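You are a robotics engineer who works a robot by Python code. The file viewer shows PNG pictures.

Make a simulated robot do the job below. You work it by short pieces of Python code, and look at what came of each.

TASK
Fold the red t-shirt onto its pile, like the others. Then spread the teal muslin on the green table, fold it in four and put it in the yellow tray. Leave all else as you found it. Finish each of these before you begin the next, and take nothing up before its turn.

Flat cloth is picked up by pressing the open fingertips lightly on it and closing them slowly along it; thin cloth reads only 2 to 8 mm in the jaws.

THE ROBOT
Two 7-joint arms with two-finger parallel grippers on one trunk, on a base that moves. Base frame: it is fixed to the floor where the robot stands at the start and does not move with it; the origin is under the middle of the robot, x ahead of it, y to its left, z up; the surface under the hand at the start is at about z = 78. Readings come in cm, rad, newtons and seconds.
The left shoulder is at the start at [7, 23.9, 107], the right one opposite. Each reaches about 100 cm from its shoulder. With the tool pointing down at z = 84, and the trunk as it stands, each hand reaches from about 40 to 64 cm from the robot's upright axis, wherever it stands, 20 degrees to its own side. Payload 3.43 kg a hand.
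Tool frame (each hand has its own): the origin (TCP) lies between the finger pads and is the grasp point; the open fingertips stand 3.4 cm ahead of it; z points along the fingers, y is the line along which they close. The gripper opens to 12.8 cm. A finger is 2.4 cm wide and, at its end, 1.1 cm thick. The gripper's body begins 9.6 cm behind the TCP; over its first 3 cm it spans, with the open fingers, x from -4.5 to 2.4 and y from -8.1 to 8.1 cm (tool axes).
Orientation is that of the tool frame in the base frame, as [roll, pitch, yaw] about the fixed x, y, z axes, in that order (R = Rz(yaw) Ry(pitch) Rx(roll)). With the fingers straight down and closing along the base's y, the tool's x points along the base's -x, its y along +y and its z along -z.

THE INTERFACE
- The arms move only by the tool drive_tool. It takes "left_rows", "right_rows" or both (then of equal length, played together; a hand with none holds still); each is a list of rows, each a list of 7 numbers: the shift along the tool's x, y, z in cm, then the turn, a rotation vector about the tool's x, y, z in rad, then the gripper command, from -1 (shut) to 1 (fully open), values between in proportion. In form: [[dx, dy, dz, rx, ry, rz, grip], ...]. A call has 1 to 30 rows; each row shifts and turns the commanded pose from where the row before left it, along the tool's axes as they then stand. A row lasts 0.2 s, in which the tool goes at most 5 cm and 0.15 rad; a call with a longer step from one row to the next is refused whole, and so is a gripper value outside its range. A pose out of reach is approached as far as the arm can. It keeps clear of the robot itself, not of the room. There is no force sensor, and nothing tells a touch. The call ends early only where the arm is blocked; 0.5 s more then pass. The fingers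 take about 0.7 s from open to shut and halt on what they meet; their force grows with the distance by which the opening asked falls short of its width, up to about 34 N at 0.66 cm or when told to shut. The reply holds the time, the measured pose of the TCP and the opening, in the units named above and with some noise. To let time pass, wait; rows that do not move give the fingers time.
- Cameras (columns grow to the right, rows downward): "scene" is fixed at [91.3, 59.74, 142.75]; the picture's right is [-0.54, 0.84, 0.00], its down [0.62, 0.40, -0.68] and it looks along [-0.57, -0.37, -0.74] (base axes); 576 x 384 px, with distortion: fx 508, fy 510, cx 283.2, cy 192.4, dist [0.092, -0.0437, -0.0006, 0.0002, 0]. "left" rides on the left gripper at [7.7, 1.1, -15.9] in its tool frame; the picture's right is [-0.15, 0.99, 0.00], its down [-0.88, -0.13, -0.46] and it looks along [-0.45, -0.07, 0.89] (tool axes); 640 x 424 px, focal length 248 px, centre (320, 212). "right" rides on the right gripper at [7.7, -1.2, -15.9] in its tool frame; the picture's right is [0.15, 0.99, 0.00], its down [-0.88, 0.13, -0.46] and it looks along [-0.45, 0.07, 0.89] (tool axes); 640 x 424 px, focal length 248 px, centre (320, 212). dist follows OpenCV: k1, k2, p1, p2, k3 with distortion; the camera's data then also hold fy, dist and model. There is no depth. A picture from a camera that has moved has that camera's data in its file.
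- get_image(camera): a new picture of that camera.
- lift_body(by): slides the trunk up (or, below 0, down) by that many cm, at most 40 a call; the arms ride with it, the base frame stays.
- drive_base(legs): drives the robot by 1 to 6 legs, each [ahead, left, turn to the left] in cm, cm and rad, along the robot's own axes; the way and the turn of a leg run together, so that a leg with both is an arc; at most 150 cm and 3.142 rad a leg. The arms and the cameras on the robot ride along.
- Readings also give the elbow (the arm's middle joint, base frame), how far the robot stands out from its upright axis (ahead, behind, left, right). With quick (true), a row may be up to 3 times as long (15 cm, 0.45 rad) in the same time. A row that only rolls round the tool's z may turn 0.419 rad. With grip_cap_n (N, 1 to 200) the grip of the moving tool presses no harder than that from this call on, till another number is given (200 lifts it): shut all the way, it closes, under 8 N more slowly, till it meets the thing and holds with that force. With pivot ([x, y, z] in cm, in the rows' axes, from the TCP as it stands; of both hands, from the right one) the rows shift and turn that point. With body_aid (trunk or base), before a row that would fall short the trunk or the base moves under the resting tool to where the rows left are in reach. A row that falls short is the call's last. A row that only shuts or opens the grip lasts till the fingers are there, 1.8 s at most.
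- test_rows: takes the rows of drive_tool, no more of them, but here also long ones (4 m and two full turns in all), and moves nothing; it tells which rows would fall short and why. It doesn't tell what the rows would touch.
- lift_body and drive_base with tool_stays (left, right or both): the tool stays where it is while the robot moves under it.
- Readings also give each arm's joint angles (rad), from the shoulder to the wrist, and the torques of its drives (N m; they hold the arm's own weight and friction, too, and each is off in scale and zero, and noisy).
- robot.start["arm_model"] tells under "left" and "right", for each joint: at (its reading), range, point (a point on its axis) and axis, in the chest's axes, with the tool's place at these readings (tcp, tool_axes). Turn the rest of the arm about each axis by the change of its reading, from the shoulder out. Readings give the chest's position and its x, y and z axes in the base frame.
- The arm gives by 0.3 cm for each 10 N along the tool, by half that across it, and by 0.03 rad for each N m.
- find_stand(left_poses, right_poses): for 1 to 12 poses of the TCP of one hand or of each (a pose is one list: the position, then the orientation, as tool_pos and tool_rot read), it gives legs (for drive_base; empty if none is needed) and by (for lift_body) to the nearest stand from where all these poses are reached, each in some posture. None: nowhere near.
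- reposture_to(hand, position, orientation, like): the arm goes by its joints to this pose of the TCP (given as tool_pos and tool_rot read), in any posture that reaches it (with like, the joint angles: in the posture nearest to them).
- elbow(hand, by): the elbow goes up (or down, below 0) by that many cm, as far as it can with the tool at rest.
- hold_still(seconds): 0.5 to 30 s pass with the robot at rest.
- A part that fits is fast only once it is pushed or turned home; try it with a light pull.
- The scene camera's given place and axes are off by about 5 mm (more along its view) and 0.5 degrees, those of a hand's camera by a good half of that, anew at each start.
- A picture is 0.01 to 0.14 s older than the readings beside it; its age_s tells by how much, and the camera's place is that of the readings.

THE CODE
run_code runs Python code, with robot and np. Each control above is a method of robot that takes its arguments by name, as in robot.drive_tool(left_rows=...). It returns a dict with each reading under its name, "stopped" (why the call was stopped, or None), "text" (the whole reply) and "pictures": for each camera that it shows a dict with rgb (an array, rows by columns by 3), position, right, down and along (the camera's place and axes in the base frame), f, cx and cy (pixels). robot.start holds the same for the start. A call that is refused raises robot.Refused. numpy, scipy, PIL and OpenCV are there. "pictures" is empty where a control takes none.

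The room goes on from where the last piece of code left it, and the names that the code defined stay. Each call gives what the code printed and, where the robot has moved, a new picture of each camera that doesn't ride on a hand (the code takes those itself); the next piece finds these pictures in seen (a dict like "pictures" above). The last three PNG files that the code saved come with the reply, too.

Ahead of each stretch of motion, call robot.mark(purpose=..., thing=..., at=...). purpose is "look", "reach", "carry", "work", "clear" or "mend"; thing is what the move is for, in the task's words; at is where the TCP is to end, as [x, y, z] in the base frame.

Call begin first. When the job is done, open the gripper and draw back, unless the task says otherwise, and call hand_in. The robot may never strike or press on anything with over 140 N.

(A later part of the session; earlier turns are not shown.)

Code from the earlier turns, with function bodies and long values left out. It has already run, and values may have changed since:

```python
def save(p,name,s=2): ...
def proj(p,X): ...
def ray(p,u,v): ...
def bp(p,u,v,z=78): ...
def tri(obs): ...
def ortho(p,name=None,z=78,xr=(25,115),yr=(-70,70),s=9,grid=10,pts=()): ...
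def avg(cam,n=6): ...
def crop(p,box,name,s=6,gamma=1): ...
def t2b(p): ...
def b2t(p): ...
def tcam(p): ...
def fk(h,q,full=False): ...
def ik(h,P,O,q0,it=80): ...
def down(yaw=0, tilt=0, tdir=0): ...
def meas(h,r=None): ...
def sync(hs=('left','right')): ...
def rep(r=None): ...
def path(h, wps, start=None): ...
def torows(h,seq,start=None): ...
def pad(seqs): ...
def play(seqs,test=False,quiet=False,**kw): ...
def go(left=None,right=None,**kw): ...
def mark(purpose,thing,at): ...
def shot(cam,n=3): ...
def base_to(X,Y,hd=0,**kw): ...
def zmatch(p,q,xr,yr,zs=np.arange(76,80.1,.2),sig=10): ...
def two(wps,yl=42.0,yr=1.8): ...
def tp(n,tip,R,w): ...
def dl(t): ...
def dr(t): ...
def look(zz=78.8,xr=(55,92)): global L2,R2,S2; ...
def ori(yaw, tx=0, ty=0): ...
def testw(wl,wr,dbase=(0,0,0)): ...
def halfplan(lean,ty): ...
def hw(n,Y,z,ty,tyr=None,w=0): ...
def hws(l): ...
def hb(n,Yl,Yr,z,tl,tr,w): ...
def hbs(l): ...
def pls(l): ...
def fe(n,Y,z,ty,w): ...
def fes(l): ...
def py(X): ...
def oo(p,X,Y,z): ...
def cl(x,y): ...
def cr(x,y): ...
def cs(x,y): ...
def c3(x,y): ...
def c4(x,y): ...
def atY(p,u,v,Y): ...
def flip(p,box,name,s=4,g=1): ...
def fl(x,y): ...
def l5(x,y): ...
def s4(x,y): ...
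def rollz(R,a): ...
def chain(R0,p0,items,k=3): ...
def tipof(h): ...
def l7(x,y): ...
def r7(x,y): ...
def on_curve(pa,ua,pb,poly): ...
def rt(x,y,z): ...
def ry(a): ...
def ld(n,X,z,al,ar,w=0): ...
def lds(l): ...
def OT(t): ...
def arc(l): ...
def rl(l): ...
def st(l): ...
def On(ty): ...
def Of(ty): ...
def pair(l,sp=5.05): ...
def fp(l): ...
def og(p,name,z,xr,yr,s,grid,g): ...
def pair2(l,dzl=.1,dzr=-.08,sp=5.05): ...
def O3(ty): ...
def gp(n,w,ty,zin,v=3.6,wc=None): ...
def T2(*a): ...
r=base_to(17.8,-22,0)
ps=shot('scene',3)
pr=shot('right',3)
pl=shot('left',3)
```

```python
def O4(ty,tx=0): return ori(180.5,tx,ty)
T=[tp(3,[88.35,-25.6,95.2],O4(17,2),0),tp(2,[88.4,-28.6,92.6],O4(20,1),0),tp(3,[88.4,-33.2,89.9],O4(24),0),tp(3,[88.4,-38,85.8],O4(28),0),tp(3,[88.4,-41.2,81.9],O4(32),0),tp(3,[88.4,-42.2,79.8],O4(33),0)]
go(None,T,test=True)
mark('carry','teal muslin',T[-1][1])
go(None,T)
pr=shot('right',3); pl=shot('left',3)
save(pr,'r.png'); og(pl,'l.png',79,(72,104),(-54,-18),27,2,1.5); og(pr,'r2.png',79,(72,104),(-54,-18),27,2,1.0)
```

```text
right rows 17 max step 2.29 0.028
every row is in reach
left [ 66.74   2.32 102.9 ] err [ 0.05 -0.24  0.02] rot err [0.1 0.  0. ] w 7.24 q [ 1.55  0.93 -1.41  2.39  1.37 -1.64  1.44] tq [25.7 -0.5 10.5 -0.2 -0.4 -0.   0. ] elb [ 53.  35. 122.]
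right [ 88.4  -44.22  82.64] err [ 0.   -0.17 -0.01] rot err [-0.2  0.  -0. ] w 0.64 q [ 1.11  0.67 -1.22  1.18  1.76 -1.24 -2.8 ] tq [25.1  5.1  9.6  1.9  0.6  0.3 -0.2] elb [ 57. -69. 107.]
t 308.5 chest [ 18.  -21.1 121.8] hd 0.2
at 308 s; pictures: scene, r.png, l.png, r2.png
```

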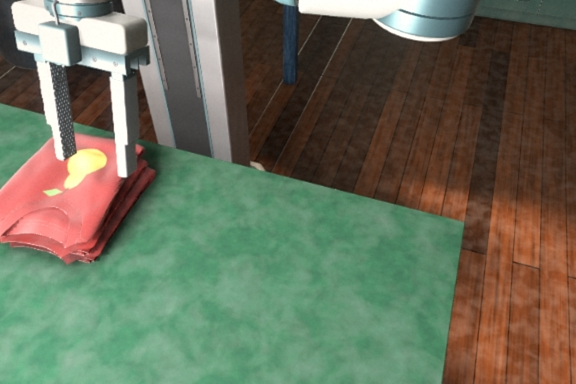

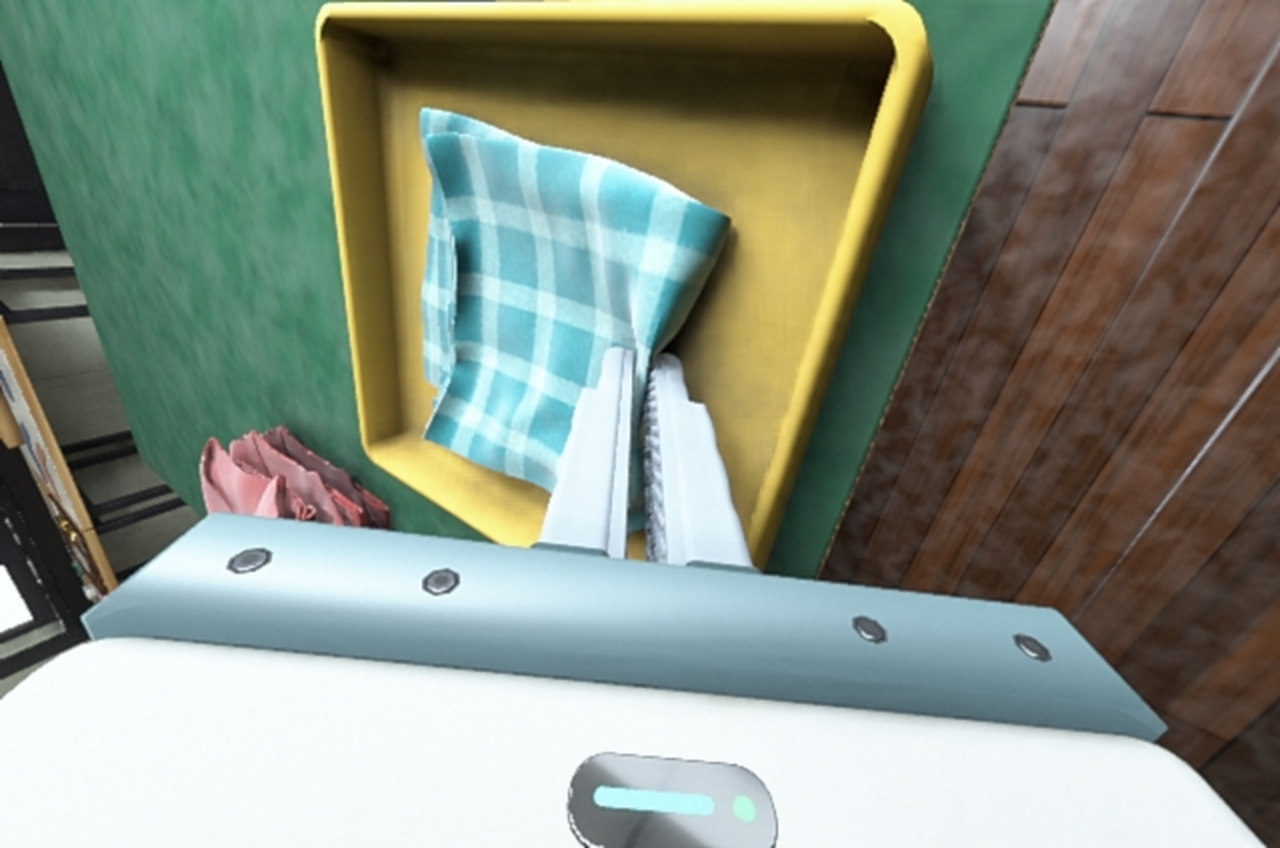

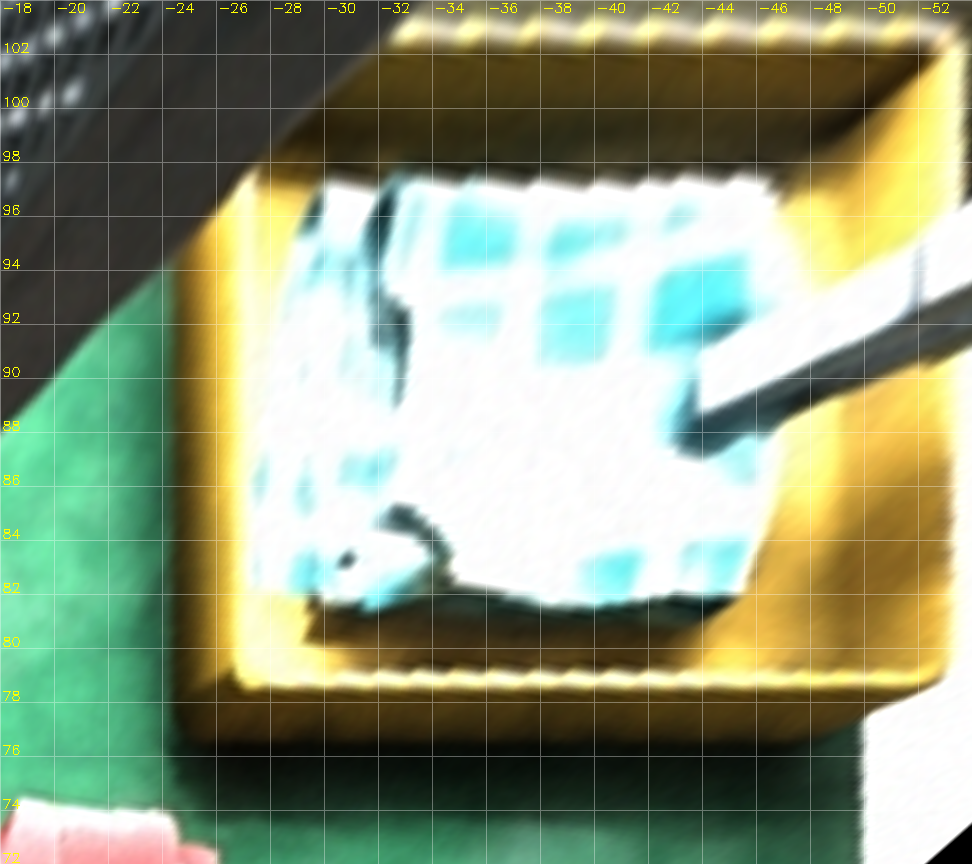

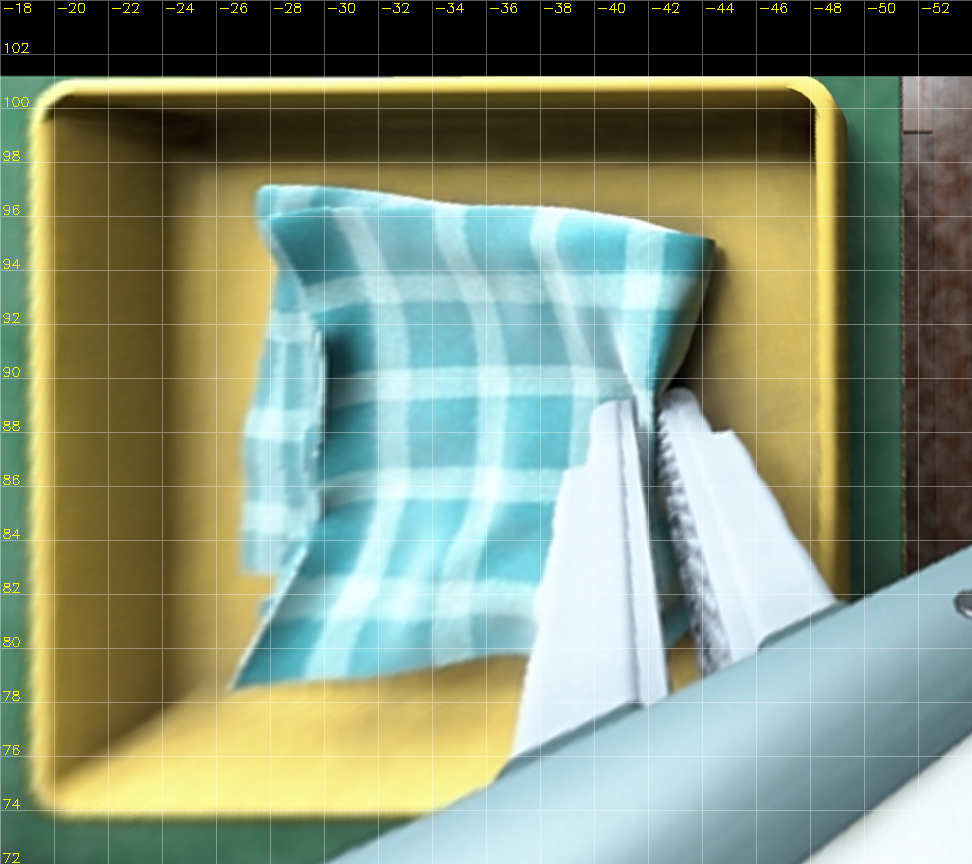

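```python
t=np.radians(33); c0=np.array([88.4,-42.2,79.8]); yv=np.array([0,np.cos(t),np.sin(t)])
U=[tp(3,c0+0.7*yv+[0,-.3,0],O4(32),2.2),tp(3,[88.4,-44.0,81.2],O4(27),2.4),tp(3,[88.4,-45,84.5],O4(18),2.4),tp(5,[88,-38,92],O4(3,3),2.4)]
go(None,U,test=True)
mark('clear','teal muslin',U[-1][1])
go(None,U)
pr=shot('right',4); pl=shot('left',4)
crop(pr,(160,20,480,280),'r.png',4,1.0); og(pl,'l.png',79,(76,102),(-51,-23),36,2,2.5); og(pr,'r2.png',79,(76,102),(-51,-23),36,2,1.0)
```

```text
right rows 14 max step 3.06 0.053
every row is in reach
left [ 66.74   2.36 102.89] err [ 0.05 -0.2   0.01] rot err [0.1 0.  0. ] w 7.24 q [ 1.55  0.93 -1.41  2.4   1.37 -1.64  1.44] tq [25.   0.1 10.2 -0.4 -0.4 -0.1  0. ] elb [ 53.  35. 122.]
right [ 87.81 -38.18  95.37] err [-0.01 -0.   -0.02] rot err [0.1 0.1 0.2] w 2.36 q [ 1.44  0.53 -1.41  1.45  1.44 -1.57 -2.25] tq [26.8  0.7 10.8  0.3  0.   0.1 -0.2] elb [ 63. -64. 117.]
t 312.6 chest [ 18.  -21.1 121.9] hd 0.2
at 313 s; pictures: scene, r.png, l.png, r2.png
```

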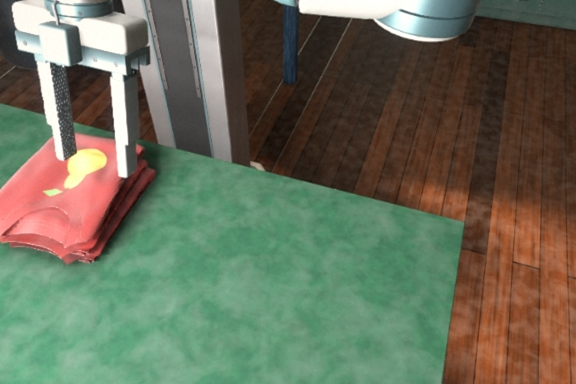

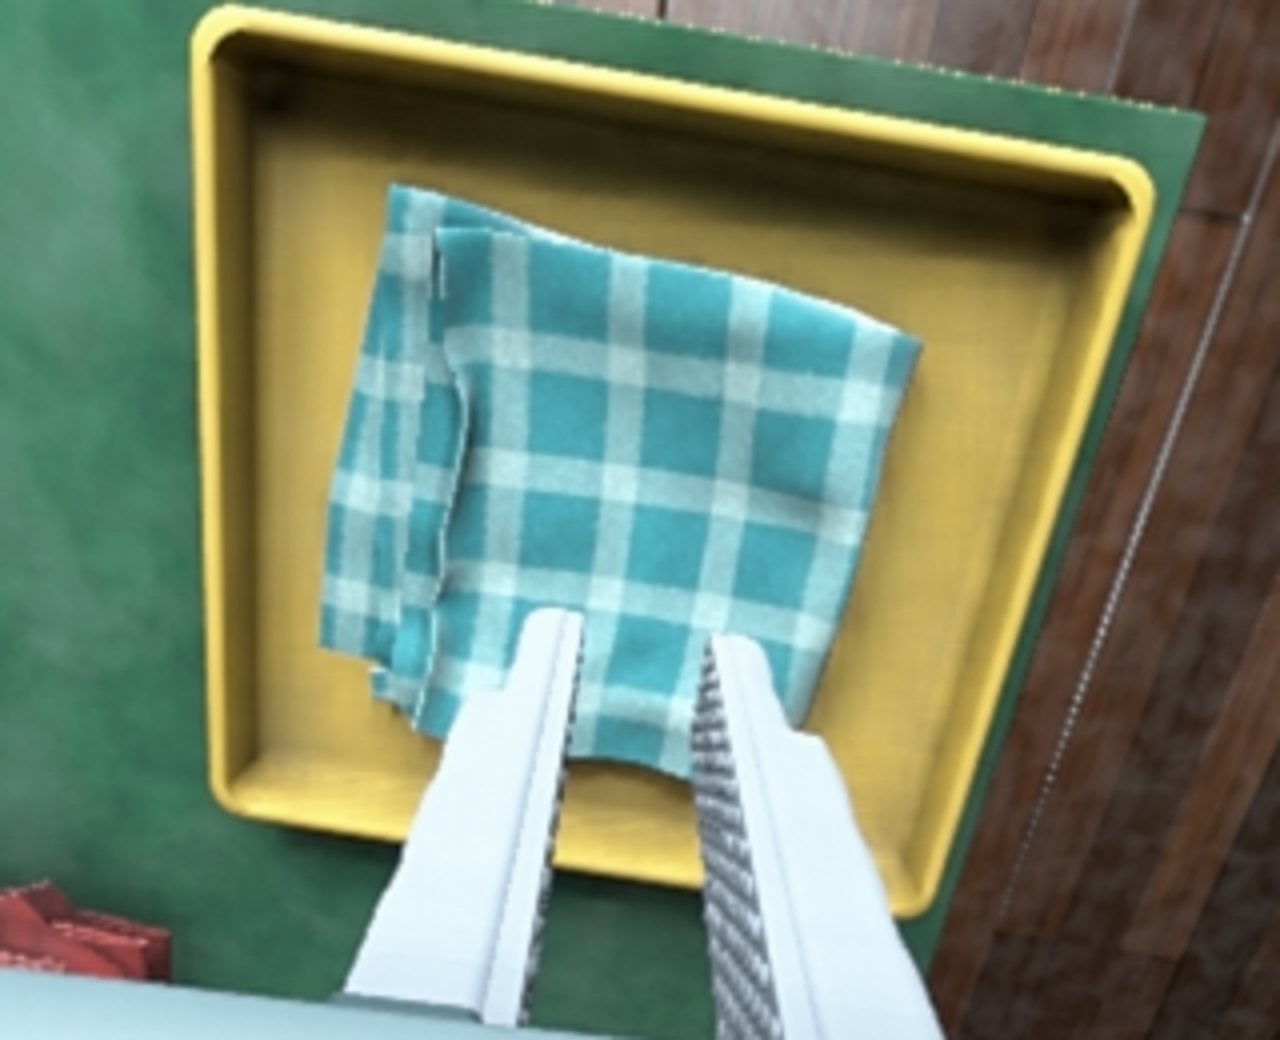

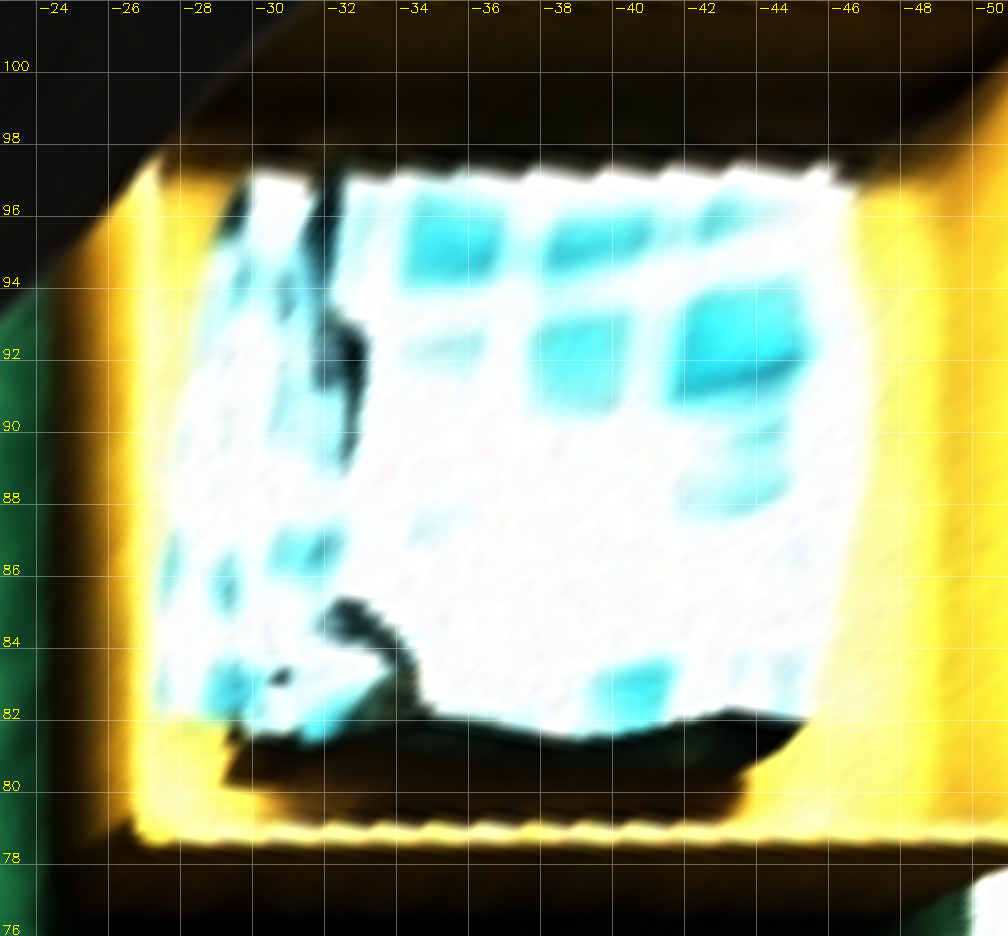

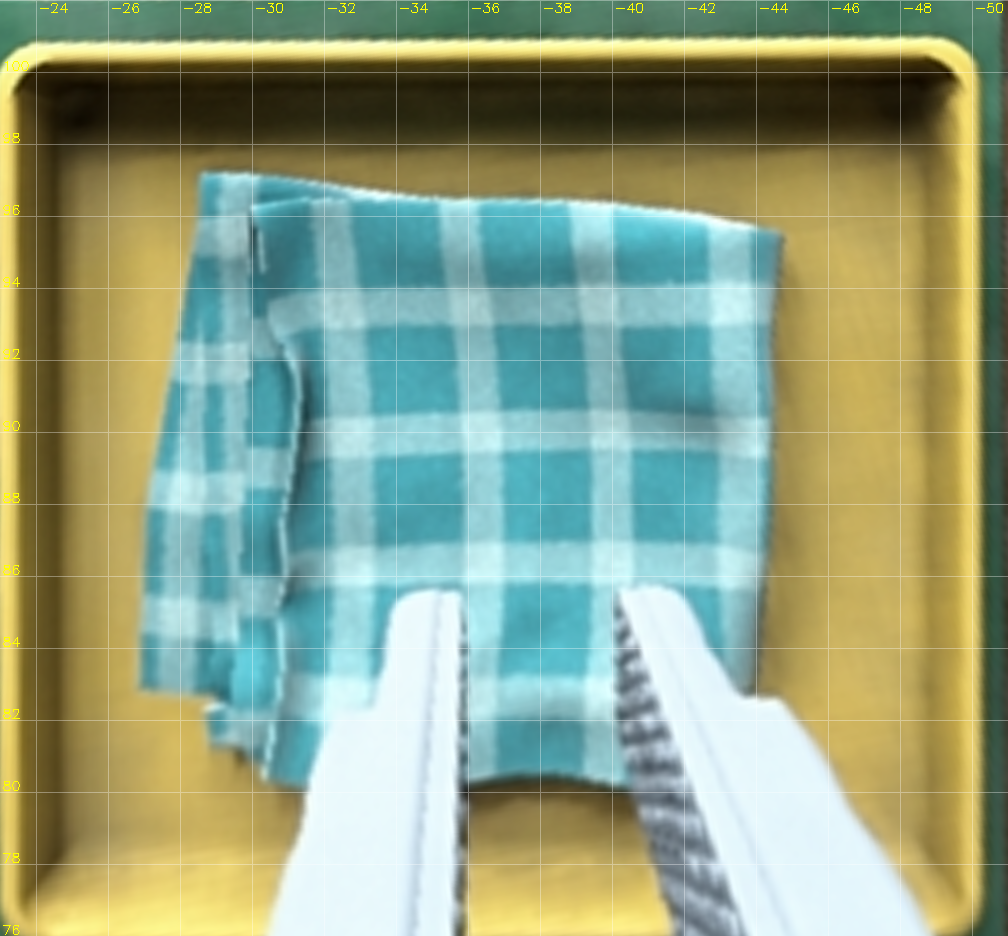

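```python
pr=shot('right',8); pl=shot('left',8)
crop(pr,(225,130,305,220),'r.png',12,1.0)
u=proj(pl,np.array([86,-33,80.])); print(u, pl['position'], pr['position'])
crop(pl,(int(u[0])-45,int(u[1])-35,int(u[0])+40,int(u[1])+35),'l.png',13,2.5)
```

```text
[153.8402935  221.35736372] [ 54.76126665   3.47998206 115.81      ] [ 94.63219733 -37.89030784 111.67      ]
at 313 s; pictures: r.png, l.png
```

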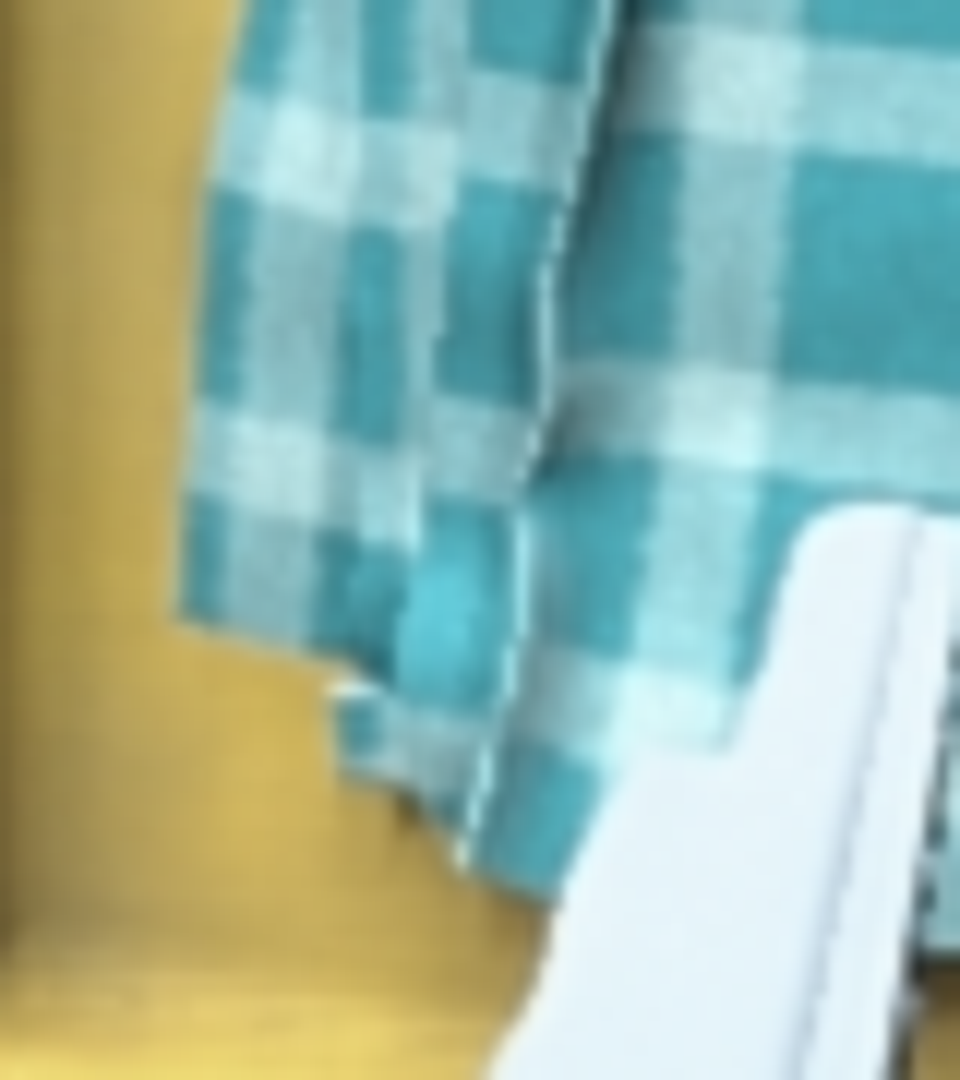

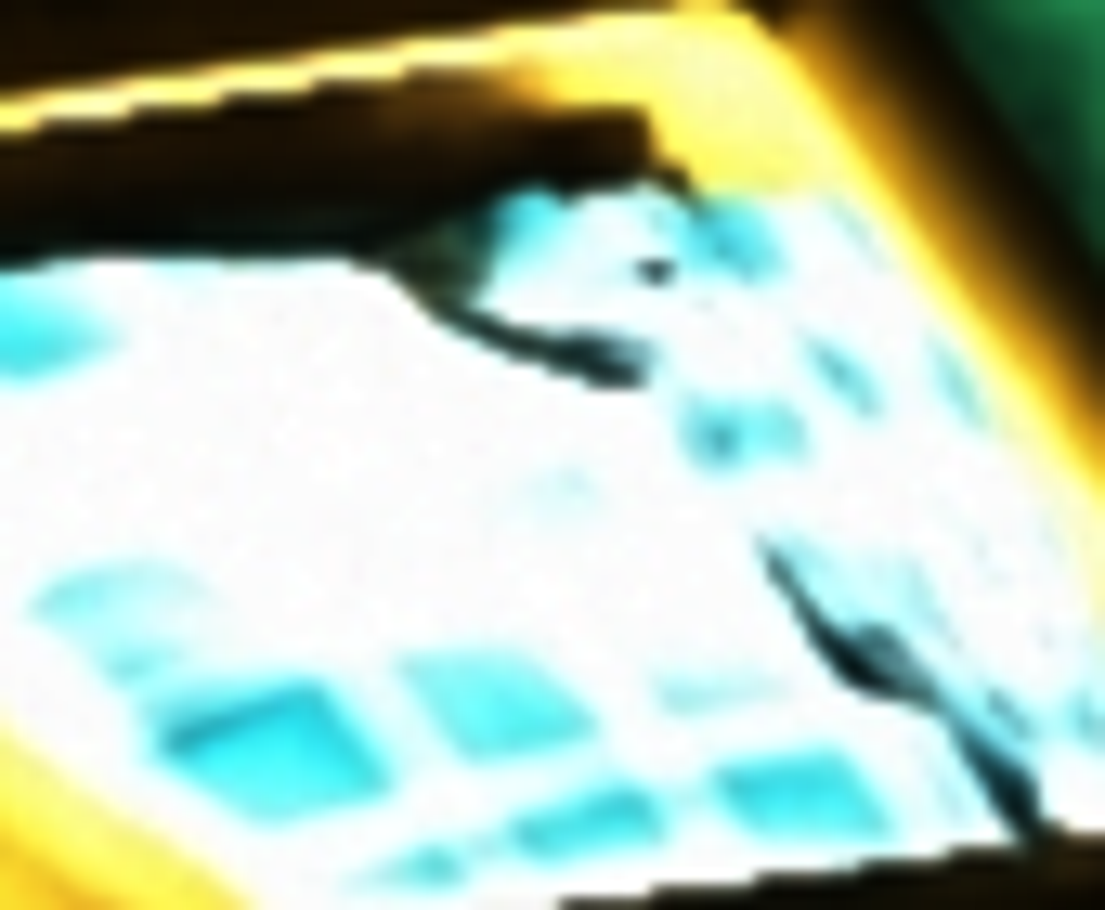

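```python
prA,plA=pr,pl
X,e=tri([(pr,225+465/12,130+868/12),(pl,108+440/13,186+310/13)]); print('top corner',np.round(X,1),e)
X,e=tri([(pr,225+332/12,130+690/12),(pl,108+660/13,186+250/13)]); print('l2',np.round(X,1),e)
AP=[tp(4,[85,-33,88],O4(-8,2),2.6),tp(3,[83.2,-30.6,84.6],O4(-16,0),2.8)]
go(None,AP,test=True)
mark('reach','teal muslin',AP[-1][1])
go(None,AP)
pr=shot('right',6); pl=shot('left',4)
crop(pr,(250,90,390,210),'r.png',8,1.0); save(pr,'r2.png')
```

```text
top corner [ 81.4 -31.3  81.9] [array([0.9, 1.3]), array([1.3, 0.4])]
l2 [ 82.4 -29.3  80. ] [array([1.6, 2.1]), array([2. , 0.7])]
right rows 7 max step 2.04 0.048
every row is in reach
left [ 66.76   2.43 102.88] err [ 0.06 -0.13  0.  ] rot err [0. 0. 0.] w 7.24 q [ 1.55  0.93 -1.41  2.4   1.37 -1.64  1.44] tq [24.9 -0.2 10.3  0.  -0.5  0.   0. ] elb [ 53.  35. 122.]
right [ 83.22 -29.69  87.85] err [ 0.02 -0.03 -0.02] rot err [0.1 0.  0.2] w 2.76 q [ 1.41  0.25 -1.62  1.4   1.32 -1.71 -2.  ] tq [26.9  0.2 10.6  1.  -0.1 -0.2 -0.1] elb [ 66. -53. 115.]
t 315.4 chest [ 18.  -21.  121.8] hd 0.2
at 315 s; pictures: scene, r.png, r2.png
```

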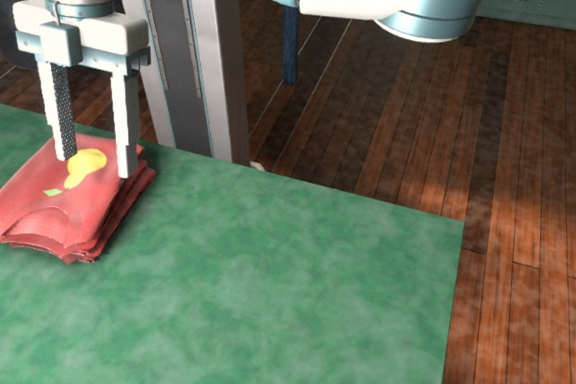

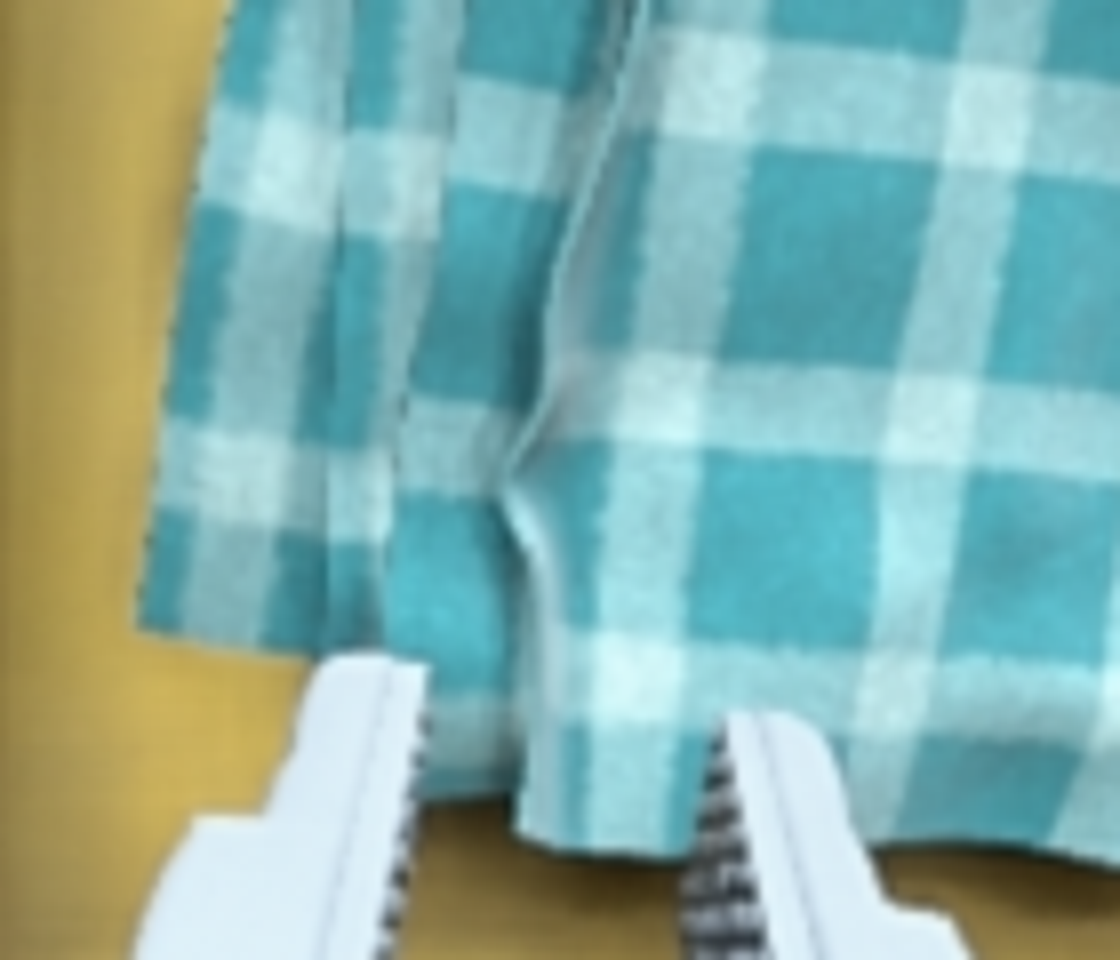

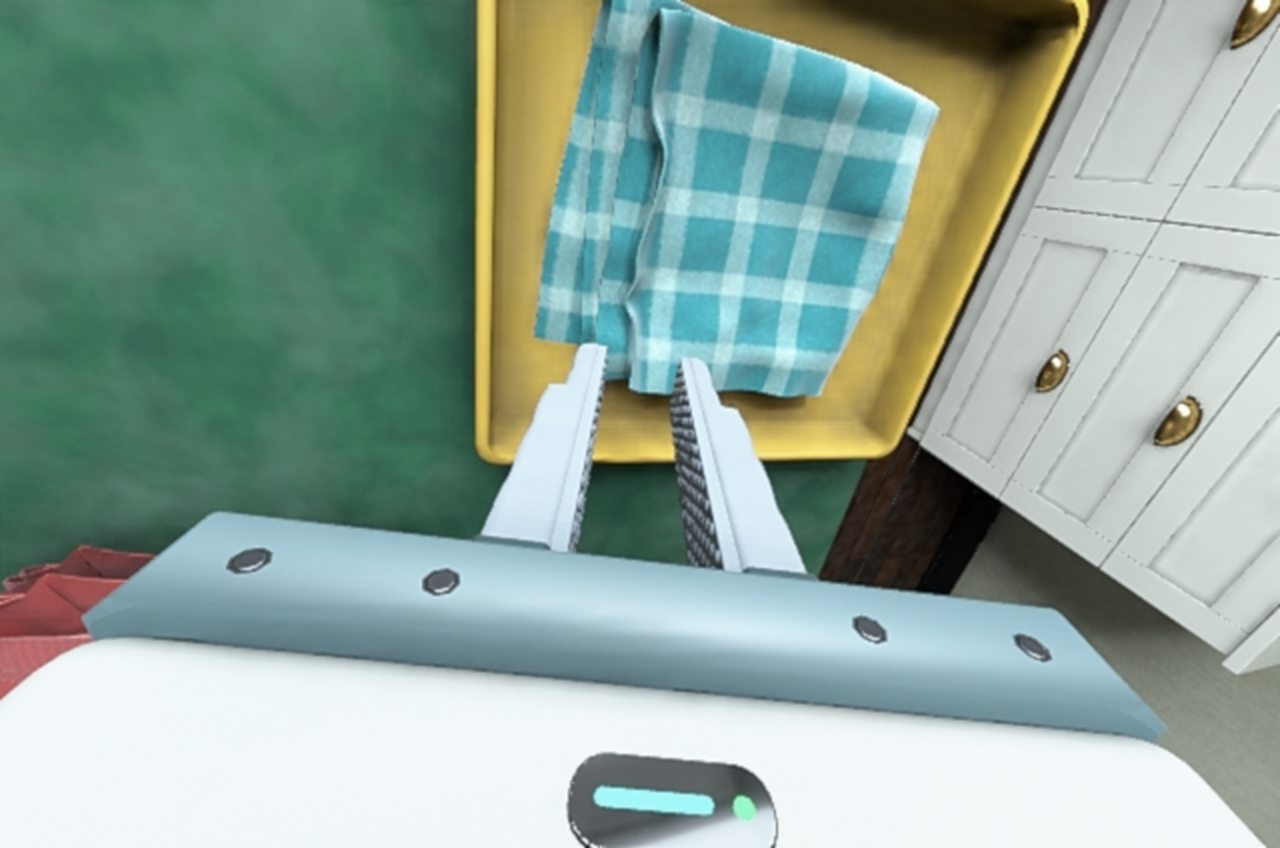

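```python
def t3(nm,a,b):
    X,e=tri([(prA,225+a[0]/12,130+a[1]/12),(pr,250+b[0]/8,90+b[1]/8)]); print(nm,np.round(X,2),e); return X
t3('top corner',(462,868),(517,830))
t3('top edge kink',(527,490),(503,480))
t3('top edge near stripe',(508,680),(535,660))
t3('top edge mid',(548,300),(555,290))
t3('top cross1',(685,715),(642,678))
t3('top cross2',(720,420),(660,402))
t3('l3 edge',(420,500),(392,492))
t3('l3 edge2',(462,178),(442,182))
t3('l2 edge',(358,535),(330,537))
t3('bottom corner',(178,618),(137,630))
t3('bottom cross',(280,470),(245,478))
```

```text
top corner [ 81.62 -31.11  81.96] [array([ 0. , -0.3]), array([-0. ,  0.4])]
top edge kink [ 85.22 -30.99  79.61] [array([-0. , -0.1]), array([0. , 0.2])]
top edge near stripe [ 83.5  -31.27  81.11] [array([-0., -0.]), array([0., 0.])]
top edge mid [ 87.5  -31.16  80.07] [array([-0. , -0.5]), array([0. , 0.8])]
top cross1 [ 83.03 -33.06  80.08] [array([-0. ,  0.2]), array([ 0. , -0.3])]
top cross2 [ 86.25 -32.98  79.19] [array([-0. , -0.2]), array([0. , 0.2])]
l3 edge [ 84.83 -29.73  79.28] [array([-0. , -0.4]), array([0. , 0.6])]
l3 edge2 [ 88.4  -29.92  79.09] [array([-0. , -0.3]), array([0. , 0.5])]
l2 edge [ 84.24 -29.04  79.22] [array([-0. , -0.1]), array([0. , 0.1])]
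bottom corner [ 82.73 -26.86  78.72] [array([-0. , -0.1]), array([0. , 0.1])]
bottom cross [ 84.75 -28.01  78.84] [array([-0. , -0.2]), array([0. , 0.3])]
at 315 s; pictures: none, as the robot has not moved
```

```python
def op(n,X,Yo,zo,w,ty,wc=None):
    # pose by the pad corner of the +Y finger
    t=np.radians(ty); return tp(n,[X,Yo-w/2*np.cos(t),zo-w/2*np.sin(t)],O4(ty),w if wc is None else wc)
C=[op(3,82.7,-30.3,81.2,2.8,-16),op(2,82.7,-30.65,79.85,2.8,-16),op(3,82.7,-30.65,79.85,1.4,-16),op(3,82.7,-30.65,79.85,0.15,-16,0),op(2,82.7,-30.65,79.9,0.15,-16,0),
   op(2,82.8,-29.8,80.15,.15,-17,0),op(3,83.0,-28.8,80.05,.15,-18,0)]
go(None,C,test=True)
mark('work','teal muslin',C[-1][1])
go(None,C)
pr=shot('right',5); pl=shot('left',4)
crop(pr,(230,0,500,230),'r.png',4,1.0); og(pl,'l.png',79,(76,102),(-51,-23),36,2,2.5); og(pr,'r2.png',79,(76,102),(-51,-23),36,2,1.0)
```

```text
right rows 18 max step 1.24 0.009
every row is in reach
left [ 66.75   2.44 102.87] err [ 0.06 -0.11 -0.01] rot err [0. 0. 0.] w 7.24 q [ 1.55  0.93 -1.41  2.4   1.37 -1.64  1.45] tq [25.4 -0.8 10.3 -0.2 -0.4 -0.1  0. ] elb [ 53.  35. 122.]
right [ 82.98 -27.95  83.28] err [-0.02 -0.13 -0.03] rot err [-0.  -0.2  0.1] w 0.16 q [ 1.35  0.19 -1.65  1.32  1.26 -1.69 -1.99] tq [27.3 -1.6  9.3  0.5 -0.  -0.2 -0.3] elb [ 66. -50. 112.]
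t 319.5 chest [ 18.  -21.  121.8] hd 0.2
at 320 s; pictures: scene, r.png, l.png, r2.png
```

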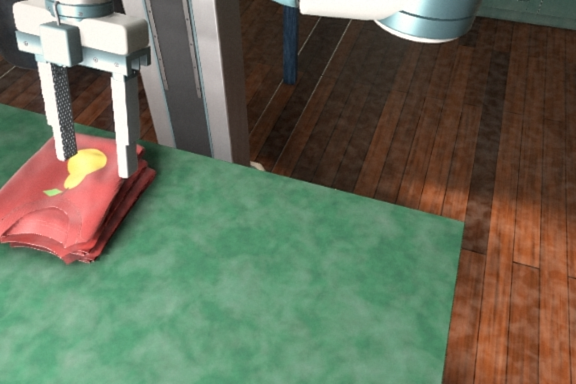

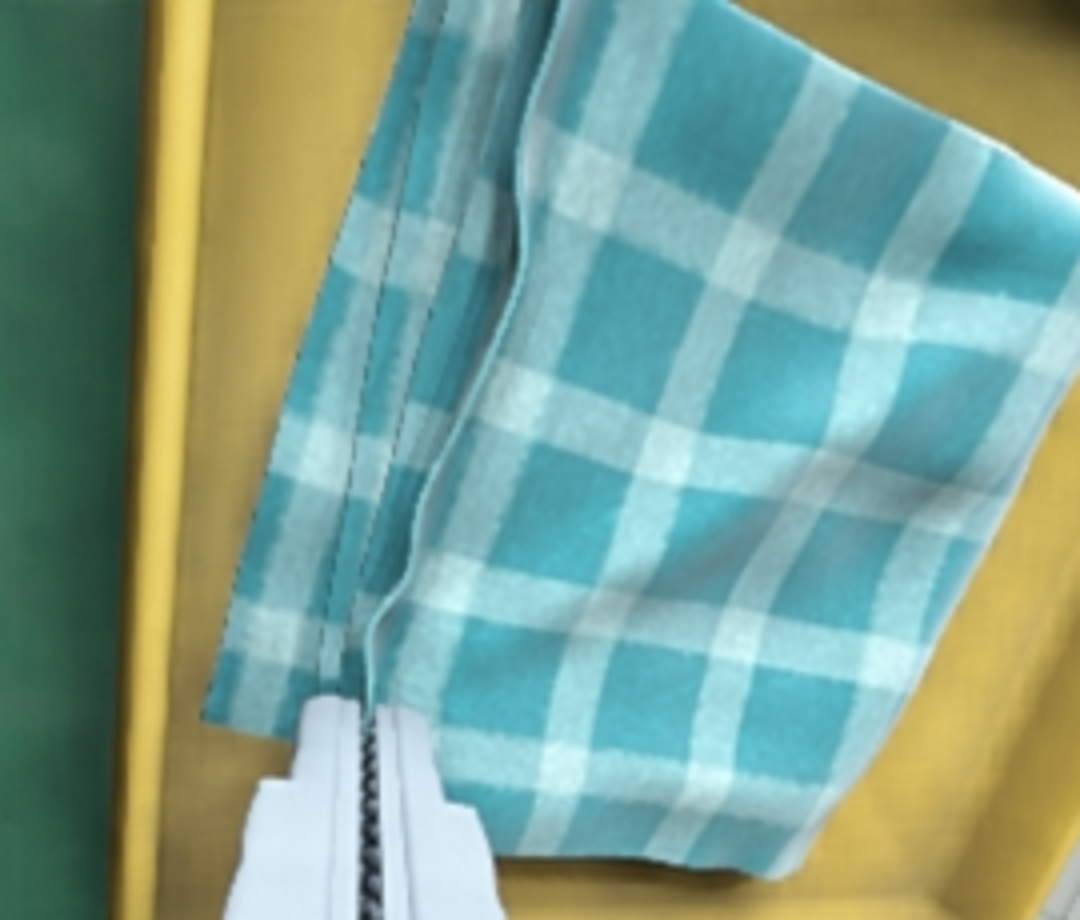

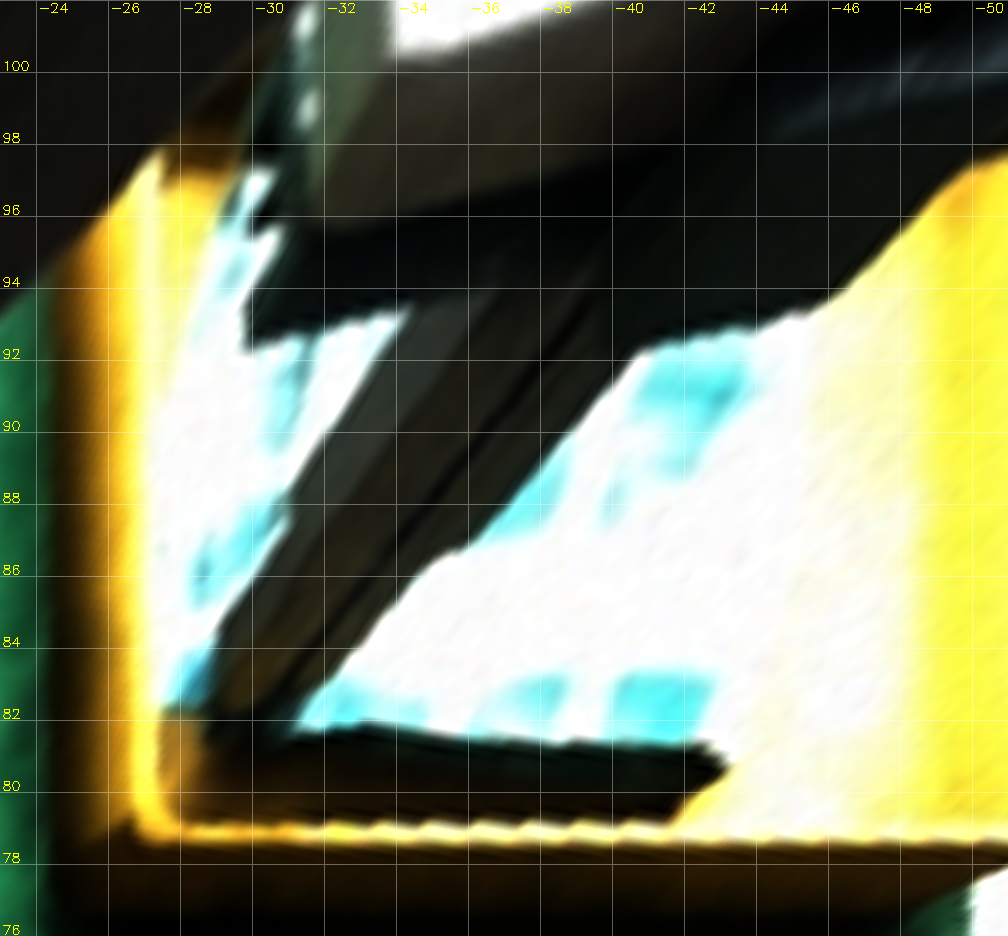

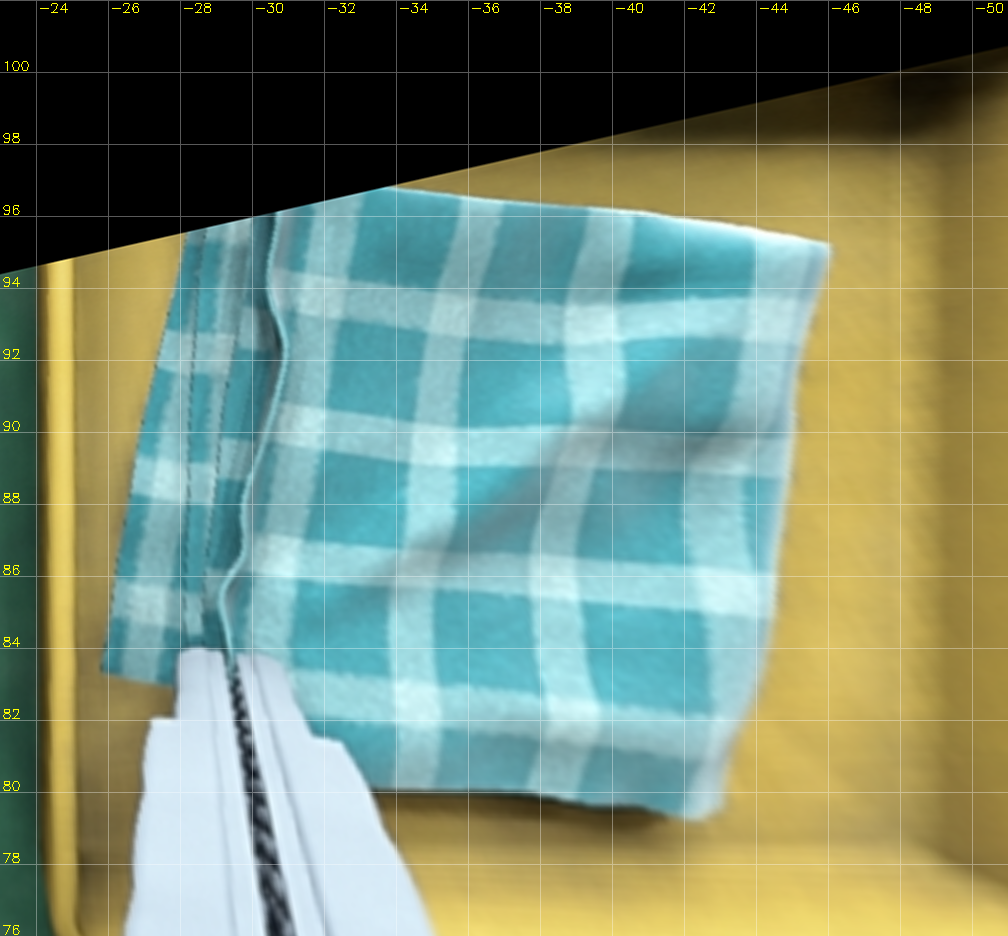

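```python
D=[op(3,83.1,-27.8,80.0,.15,-15,0),op(1,83.1,-27.8,80.0,.15,-15,0)]
mark('work','teal muslin',D[-1][1])
go(None,D,quiet=True)
p1=shot('right',3); og(p1,'r0.png',79,(76,102),(-51,-23),36,2,1.0)
U=[op(2,83.1,-27.8,80.05,1.5,-15),op(3,83.1,-27.3,83,1.8,-13),tp(5,[85.5,-33,92],O4(-3,2),3.5)]
mark('clear','teal muslin',U[-1][1])
go(None,U)
pr=shot('right',6); pl=shot('left',4)
og(pl,'l.png',79,(76,102),(-51,-23),36,2,2.5); og(pr,'r2.png',79,(76,102),(-51,-23),36,2,1.0)
```

```text
left [ 66.75   2.4  102.87] err [ 0.06 -0.16 -0.01] rot err [0. 0. 0.] w 7.24 q [ 1.55  0.93 -1.41  2.39  1.37 -1.64  1.44] tq [25.6 -0.6 10.4 -0.6 -0.4 -0.1 -0. ] elb [ 53.  35. 122.]
right [ 85.4  -32.9   95.37] err [ 0.02 -0.08 -0.02] rot err [-0.1 -0.   0. ] w 3.48 q [ 1.46  0.42 -1.47  1.48  1.41 -1.65 -2.09] tq [26.9 -0.7 10.6 -0.1 -0.1 -0.1 -0.3] elb [ 65. -59. 118.]
t 323.3 chest [ 18.  -21.  121.8] hd 0.2
at 323 s; pictures: scene, r0.png, l.png, r2.png
```

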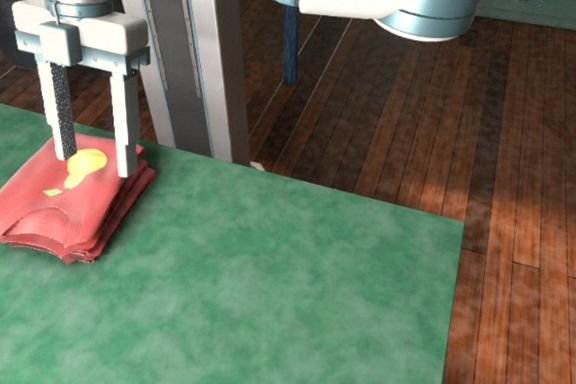

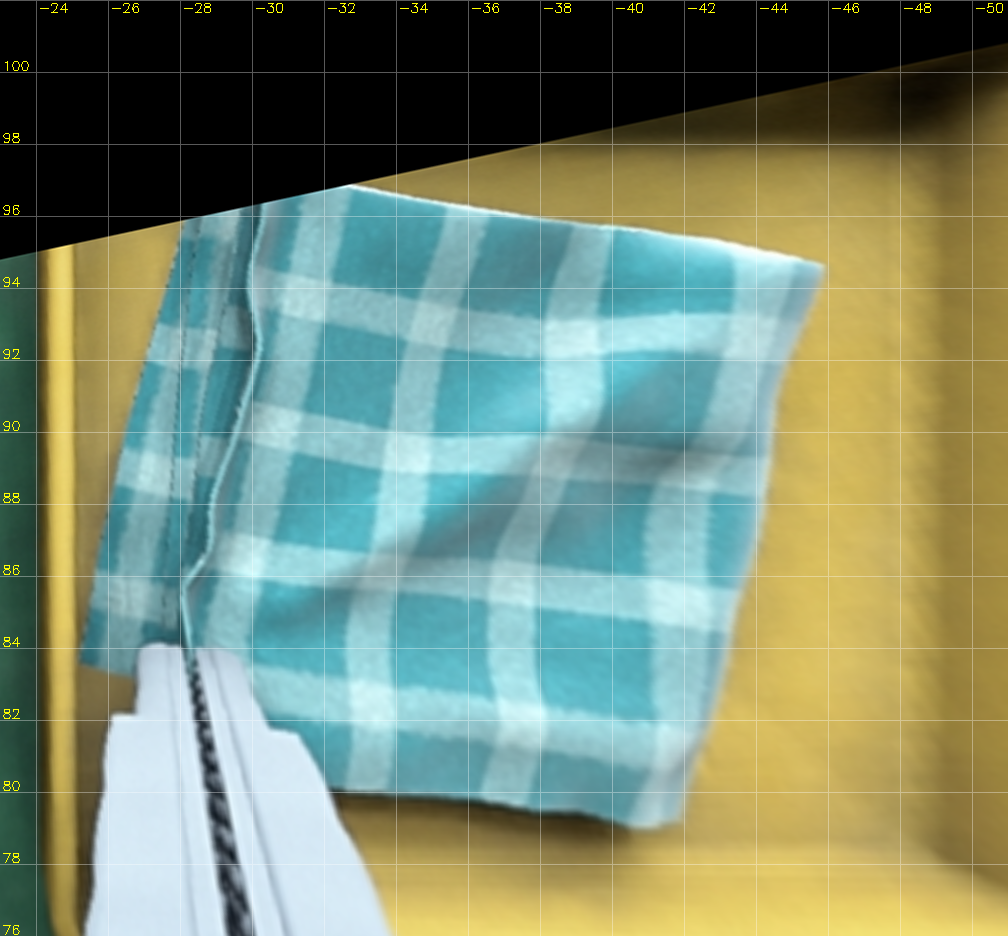

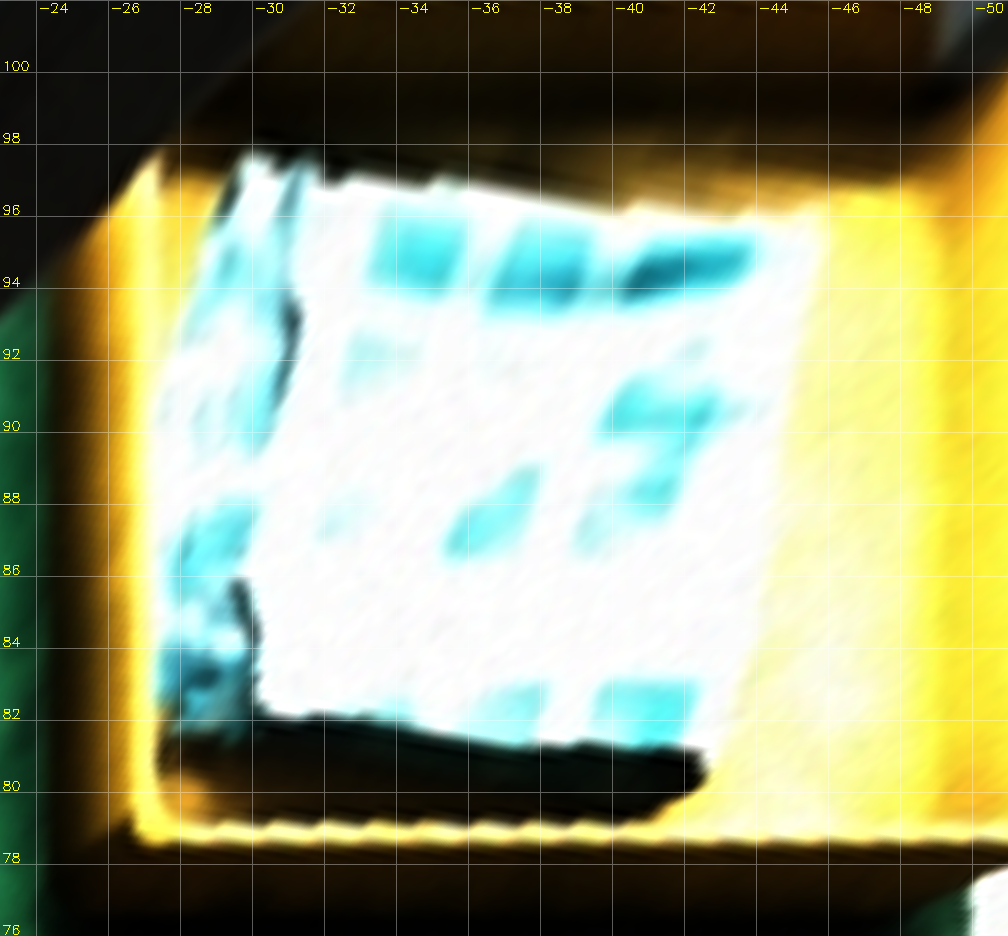

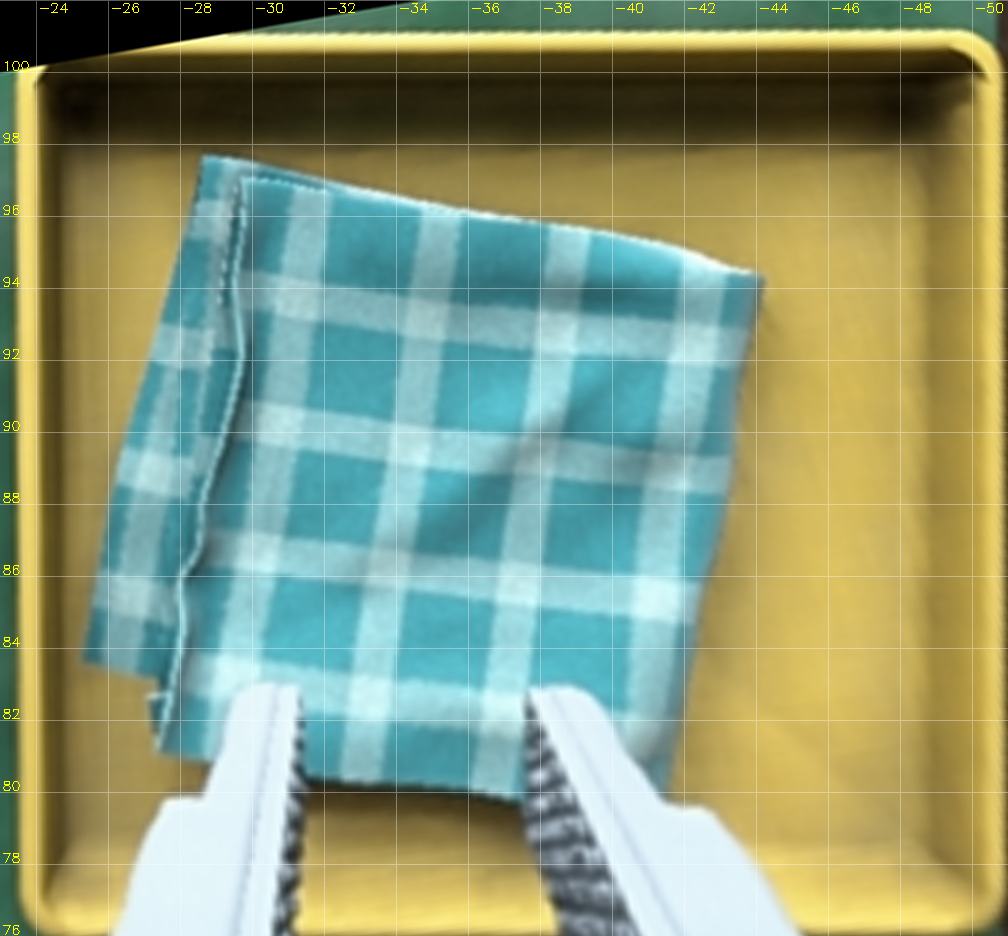

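```python
WR=[(3,[83,-35.5,101],O4(-2,5),7),(5,[73,-40,106],O4(0,12),12.8)]
WL=[(8,None,None,12.8)]
go(WL,WR,test=True)
mark('clear','teal muslin',WR[-1][1])
go(WL,WR)
ps=shot('scene',4); pr=shot('right',4); pl=shot('left',4)
save(pr,'r.png'); save(pl,'l.png'); crop(ps,(0,100,220,290),'s.png',5,0.9)
```

```text
left rows 8 max step 0.0 0.0
right rows 8 max step 2.84 0.025
every row is in reach
left [ 66.81   2.37 102.89] err [ 0.11 -0.19  0.01] rot err [-0.1  0.1 -0. ] w 12.8 q [ 1.54  0.93 -1.42  2.39  1.36 -1.63  1.44] tq [24.9  0.1 10.7 -0.1 -0.4 -0.1 -0. ] elb [ 53.  35. 122.]
right [ 73.   -40.11 105.95] err [-0.   -0.11 -0.05] rot err [0.2 0.  0. ] w 12.8 q [ 1.56  0.75 -1.35  2.12  1.47 -1.71 -1.81] tq [21.5 -0.5 10.2 -1.1 -0.1  0.  -0.2] elb [ 58. -72. 123.]
t 326.2 chest [ 18.  -21.1 122.2] hd 0.2
at 326 s; pictures: scene, r.png, l.png, s.png
```

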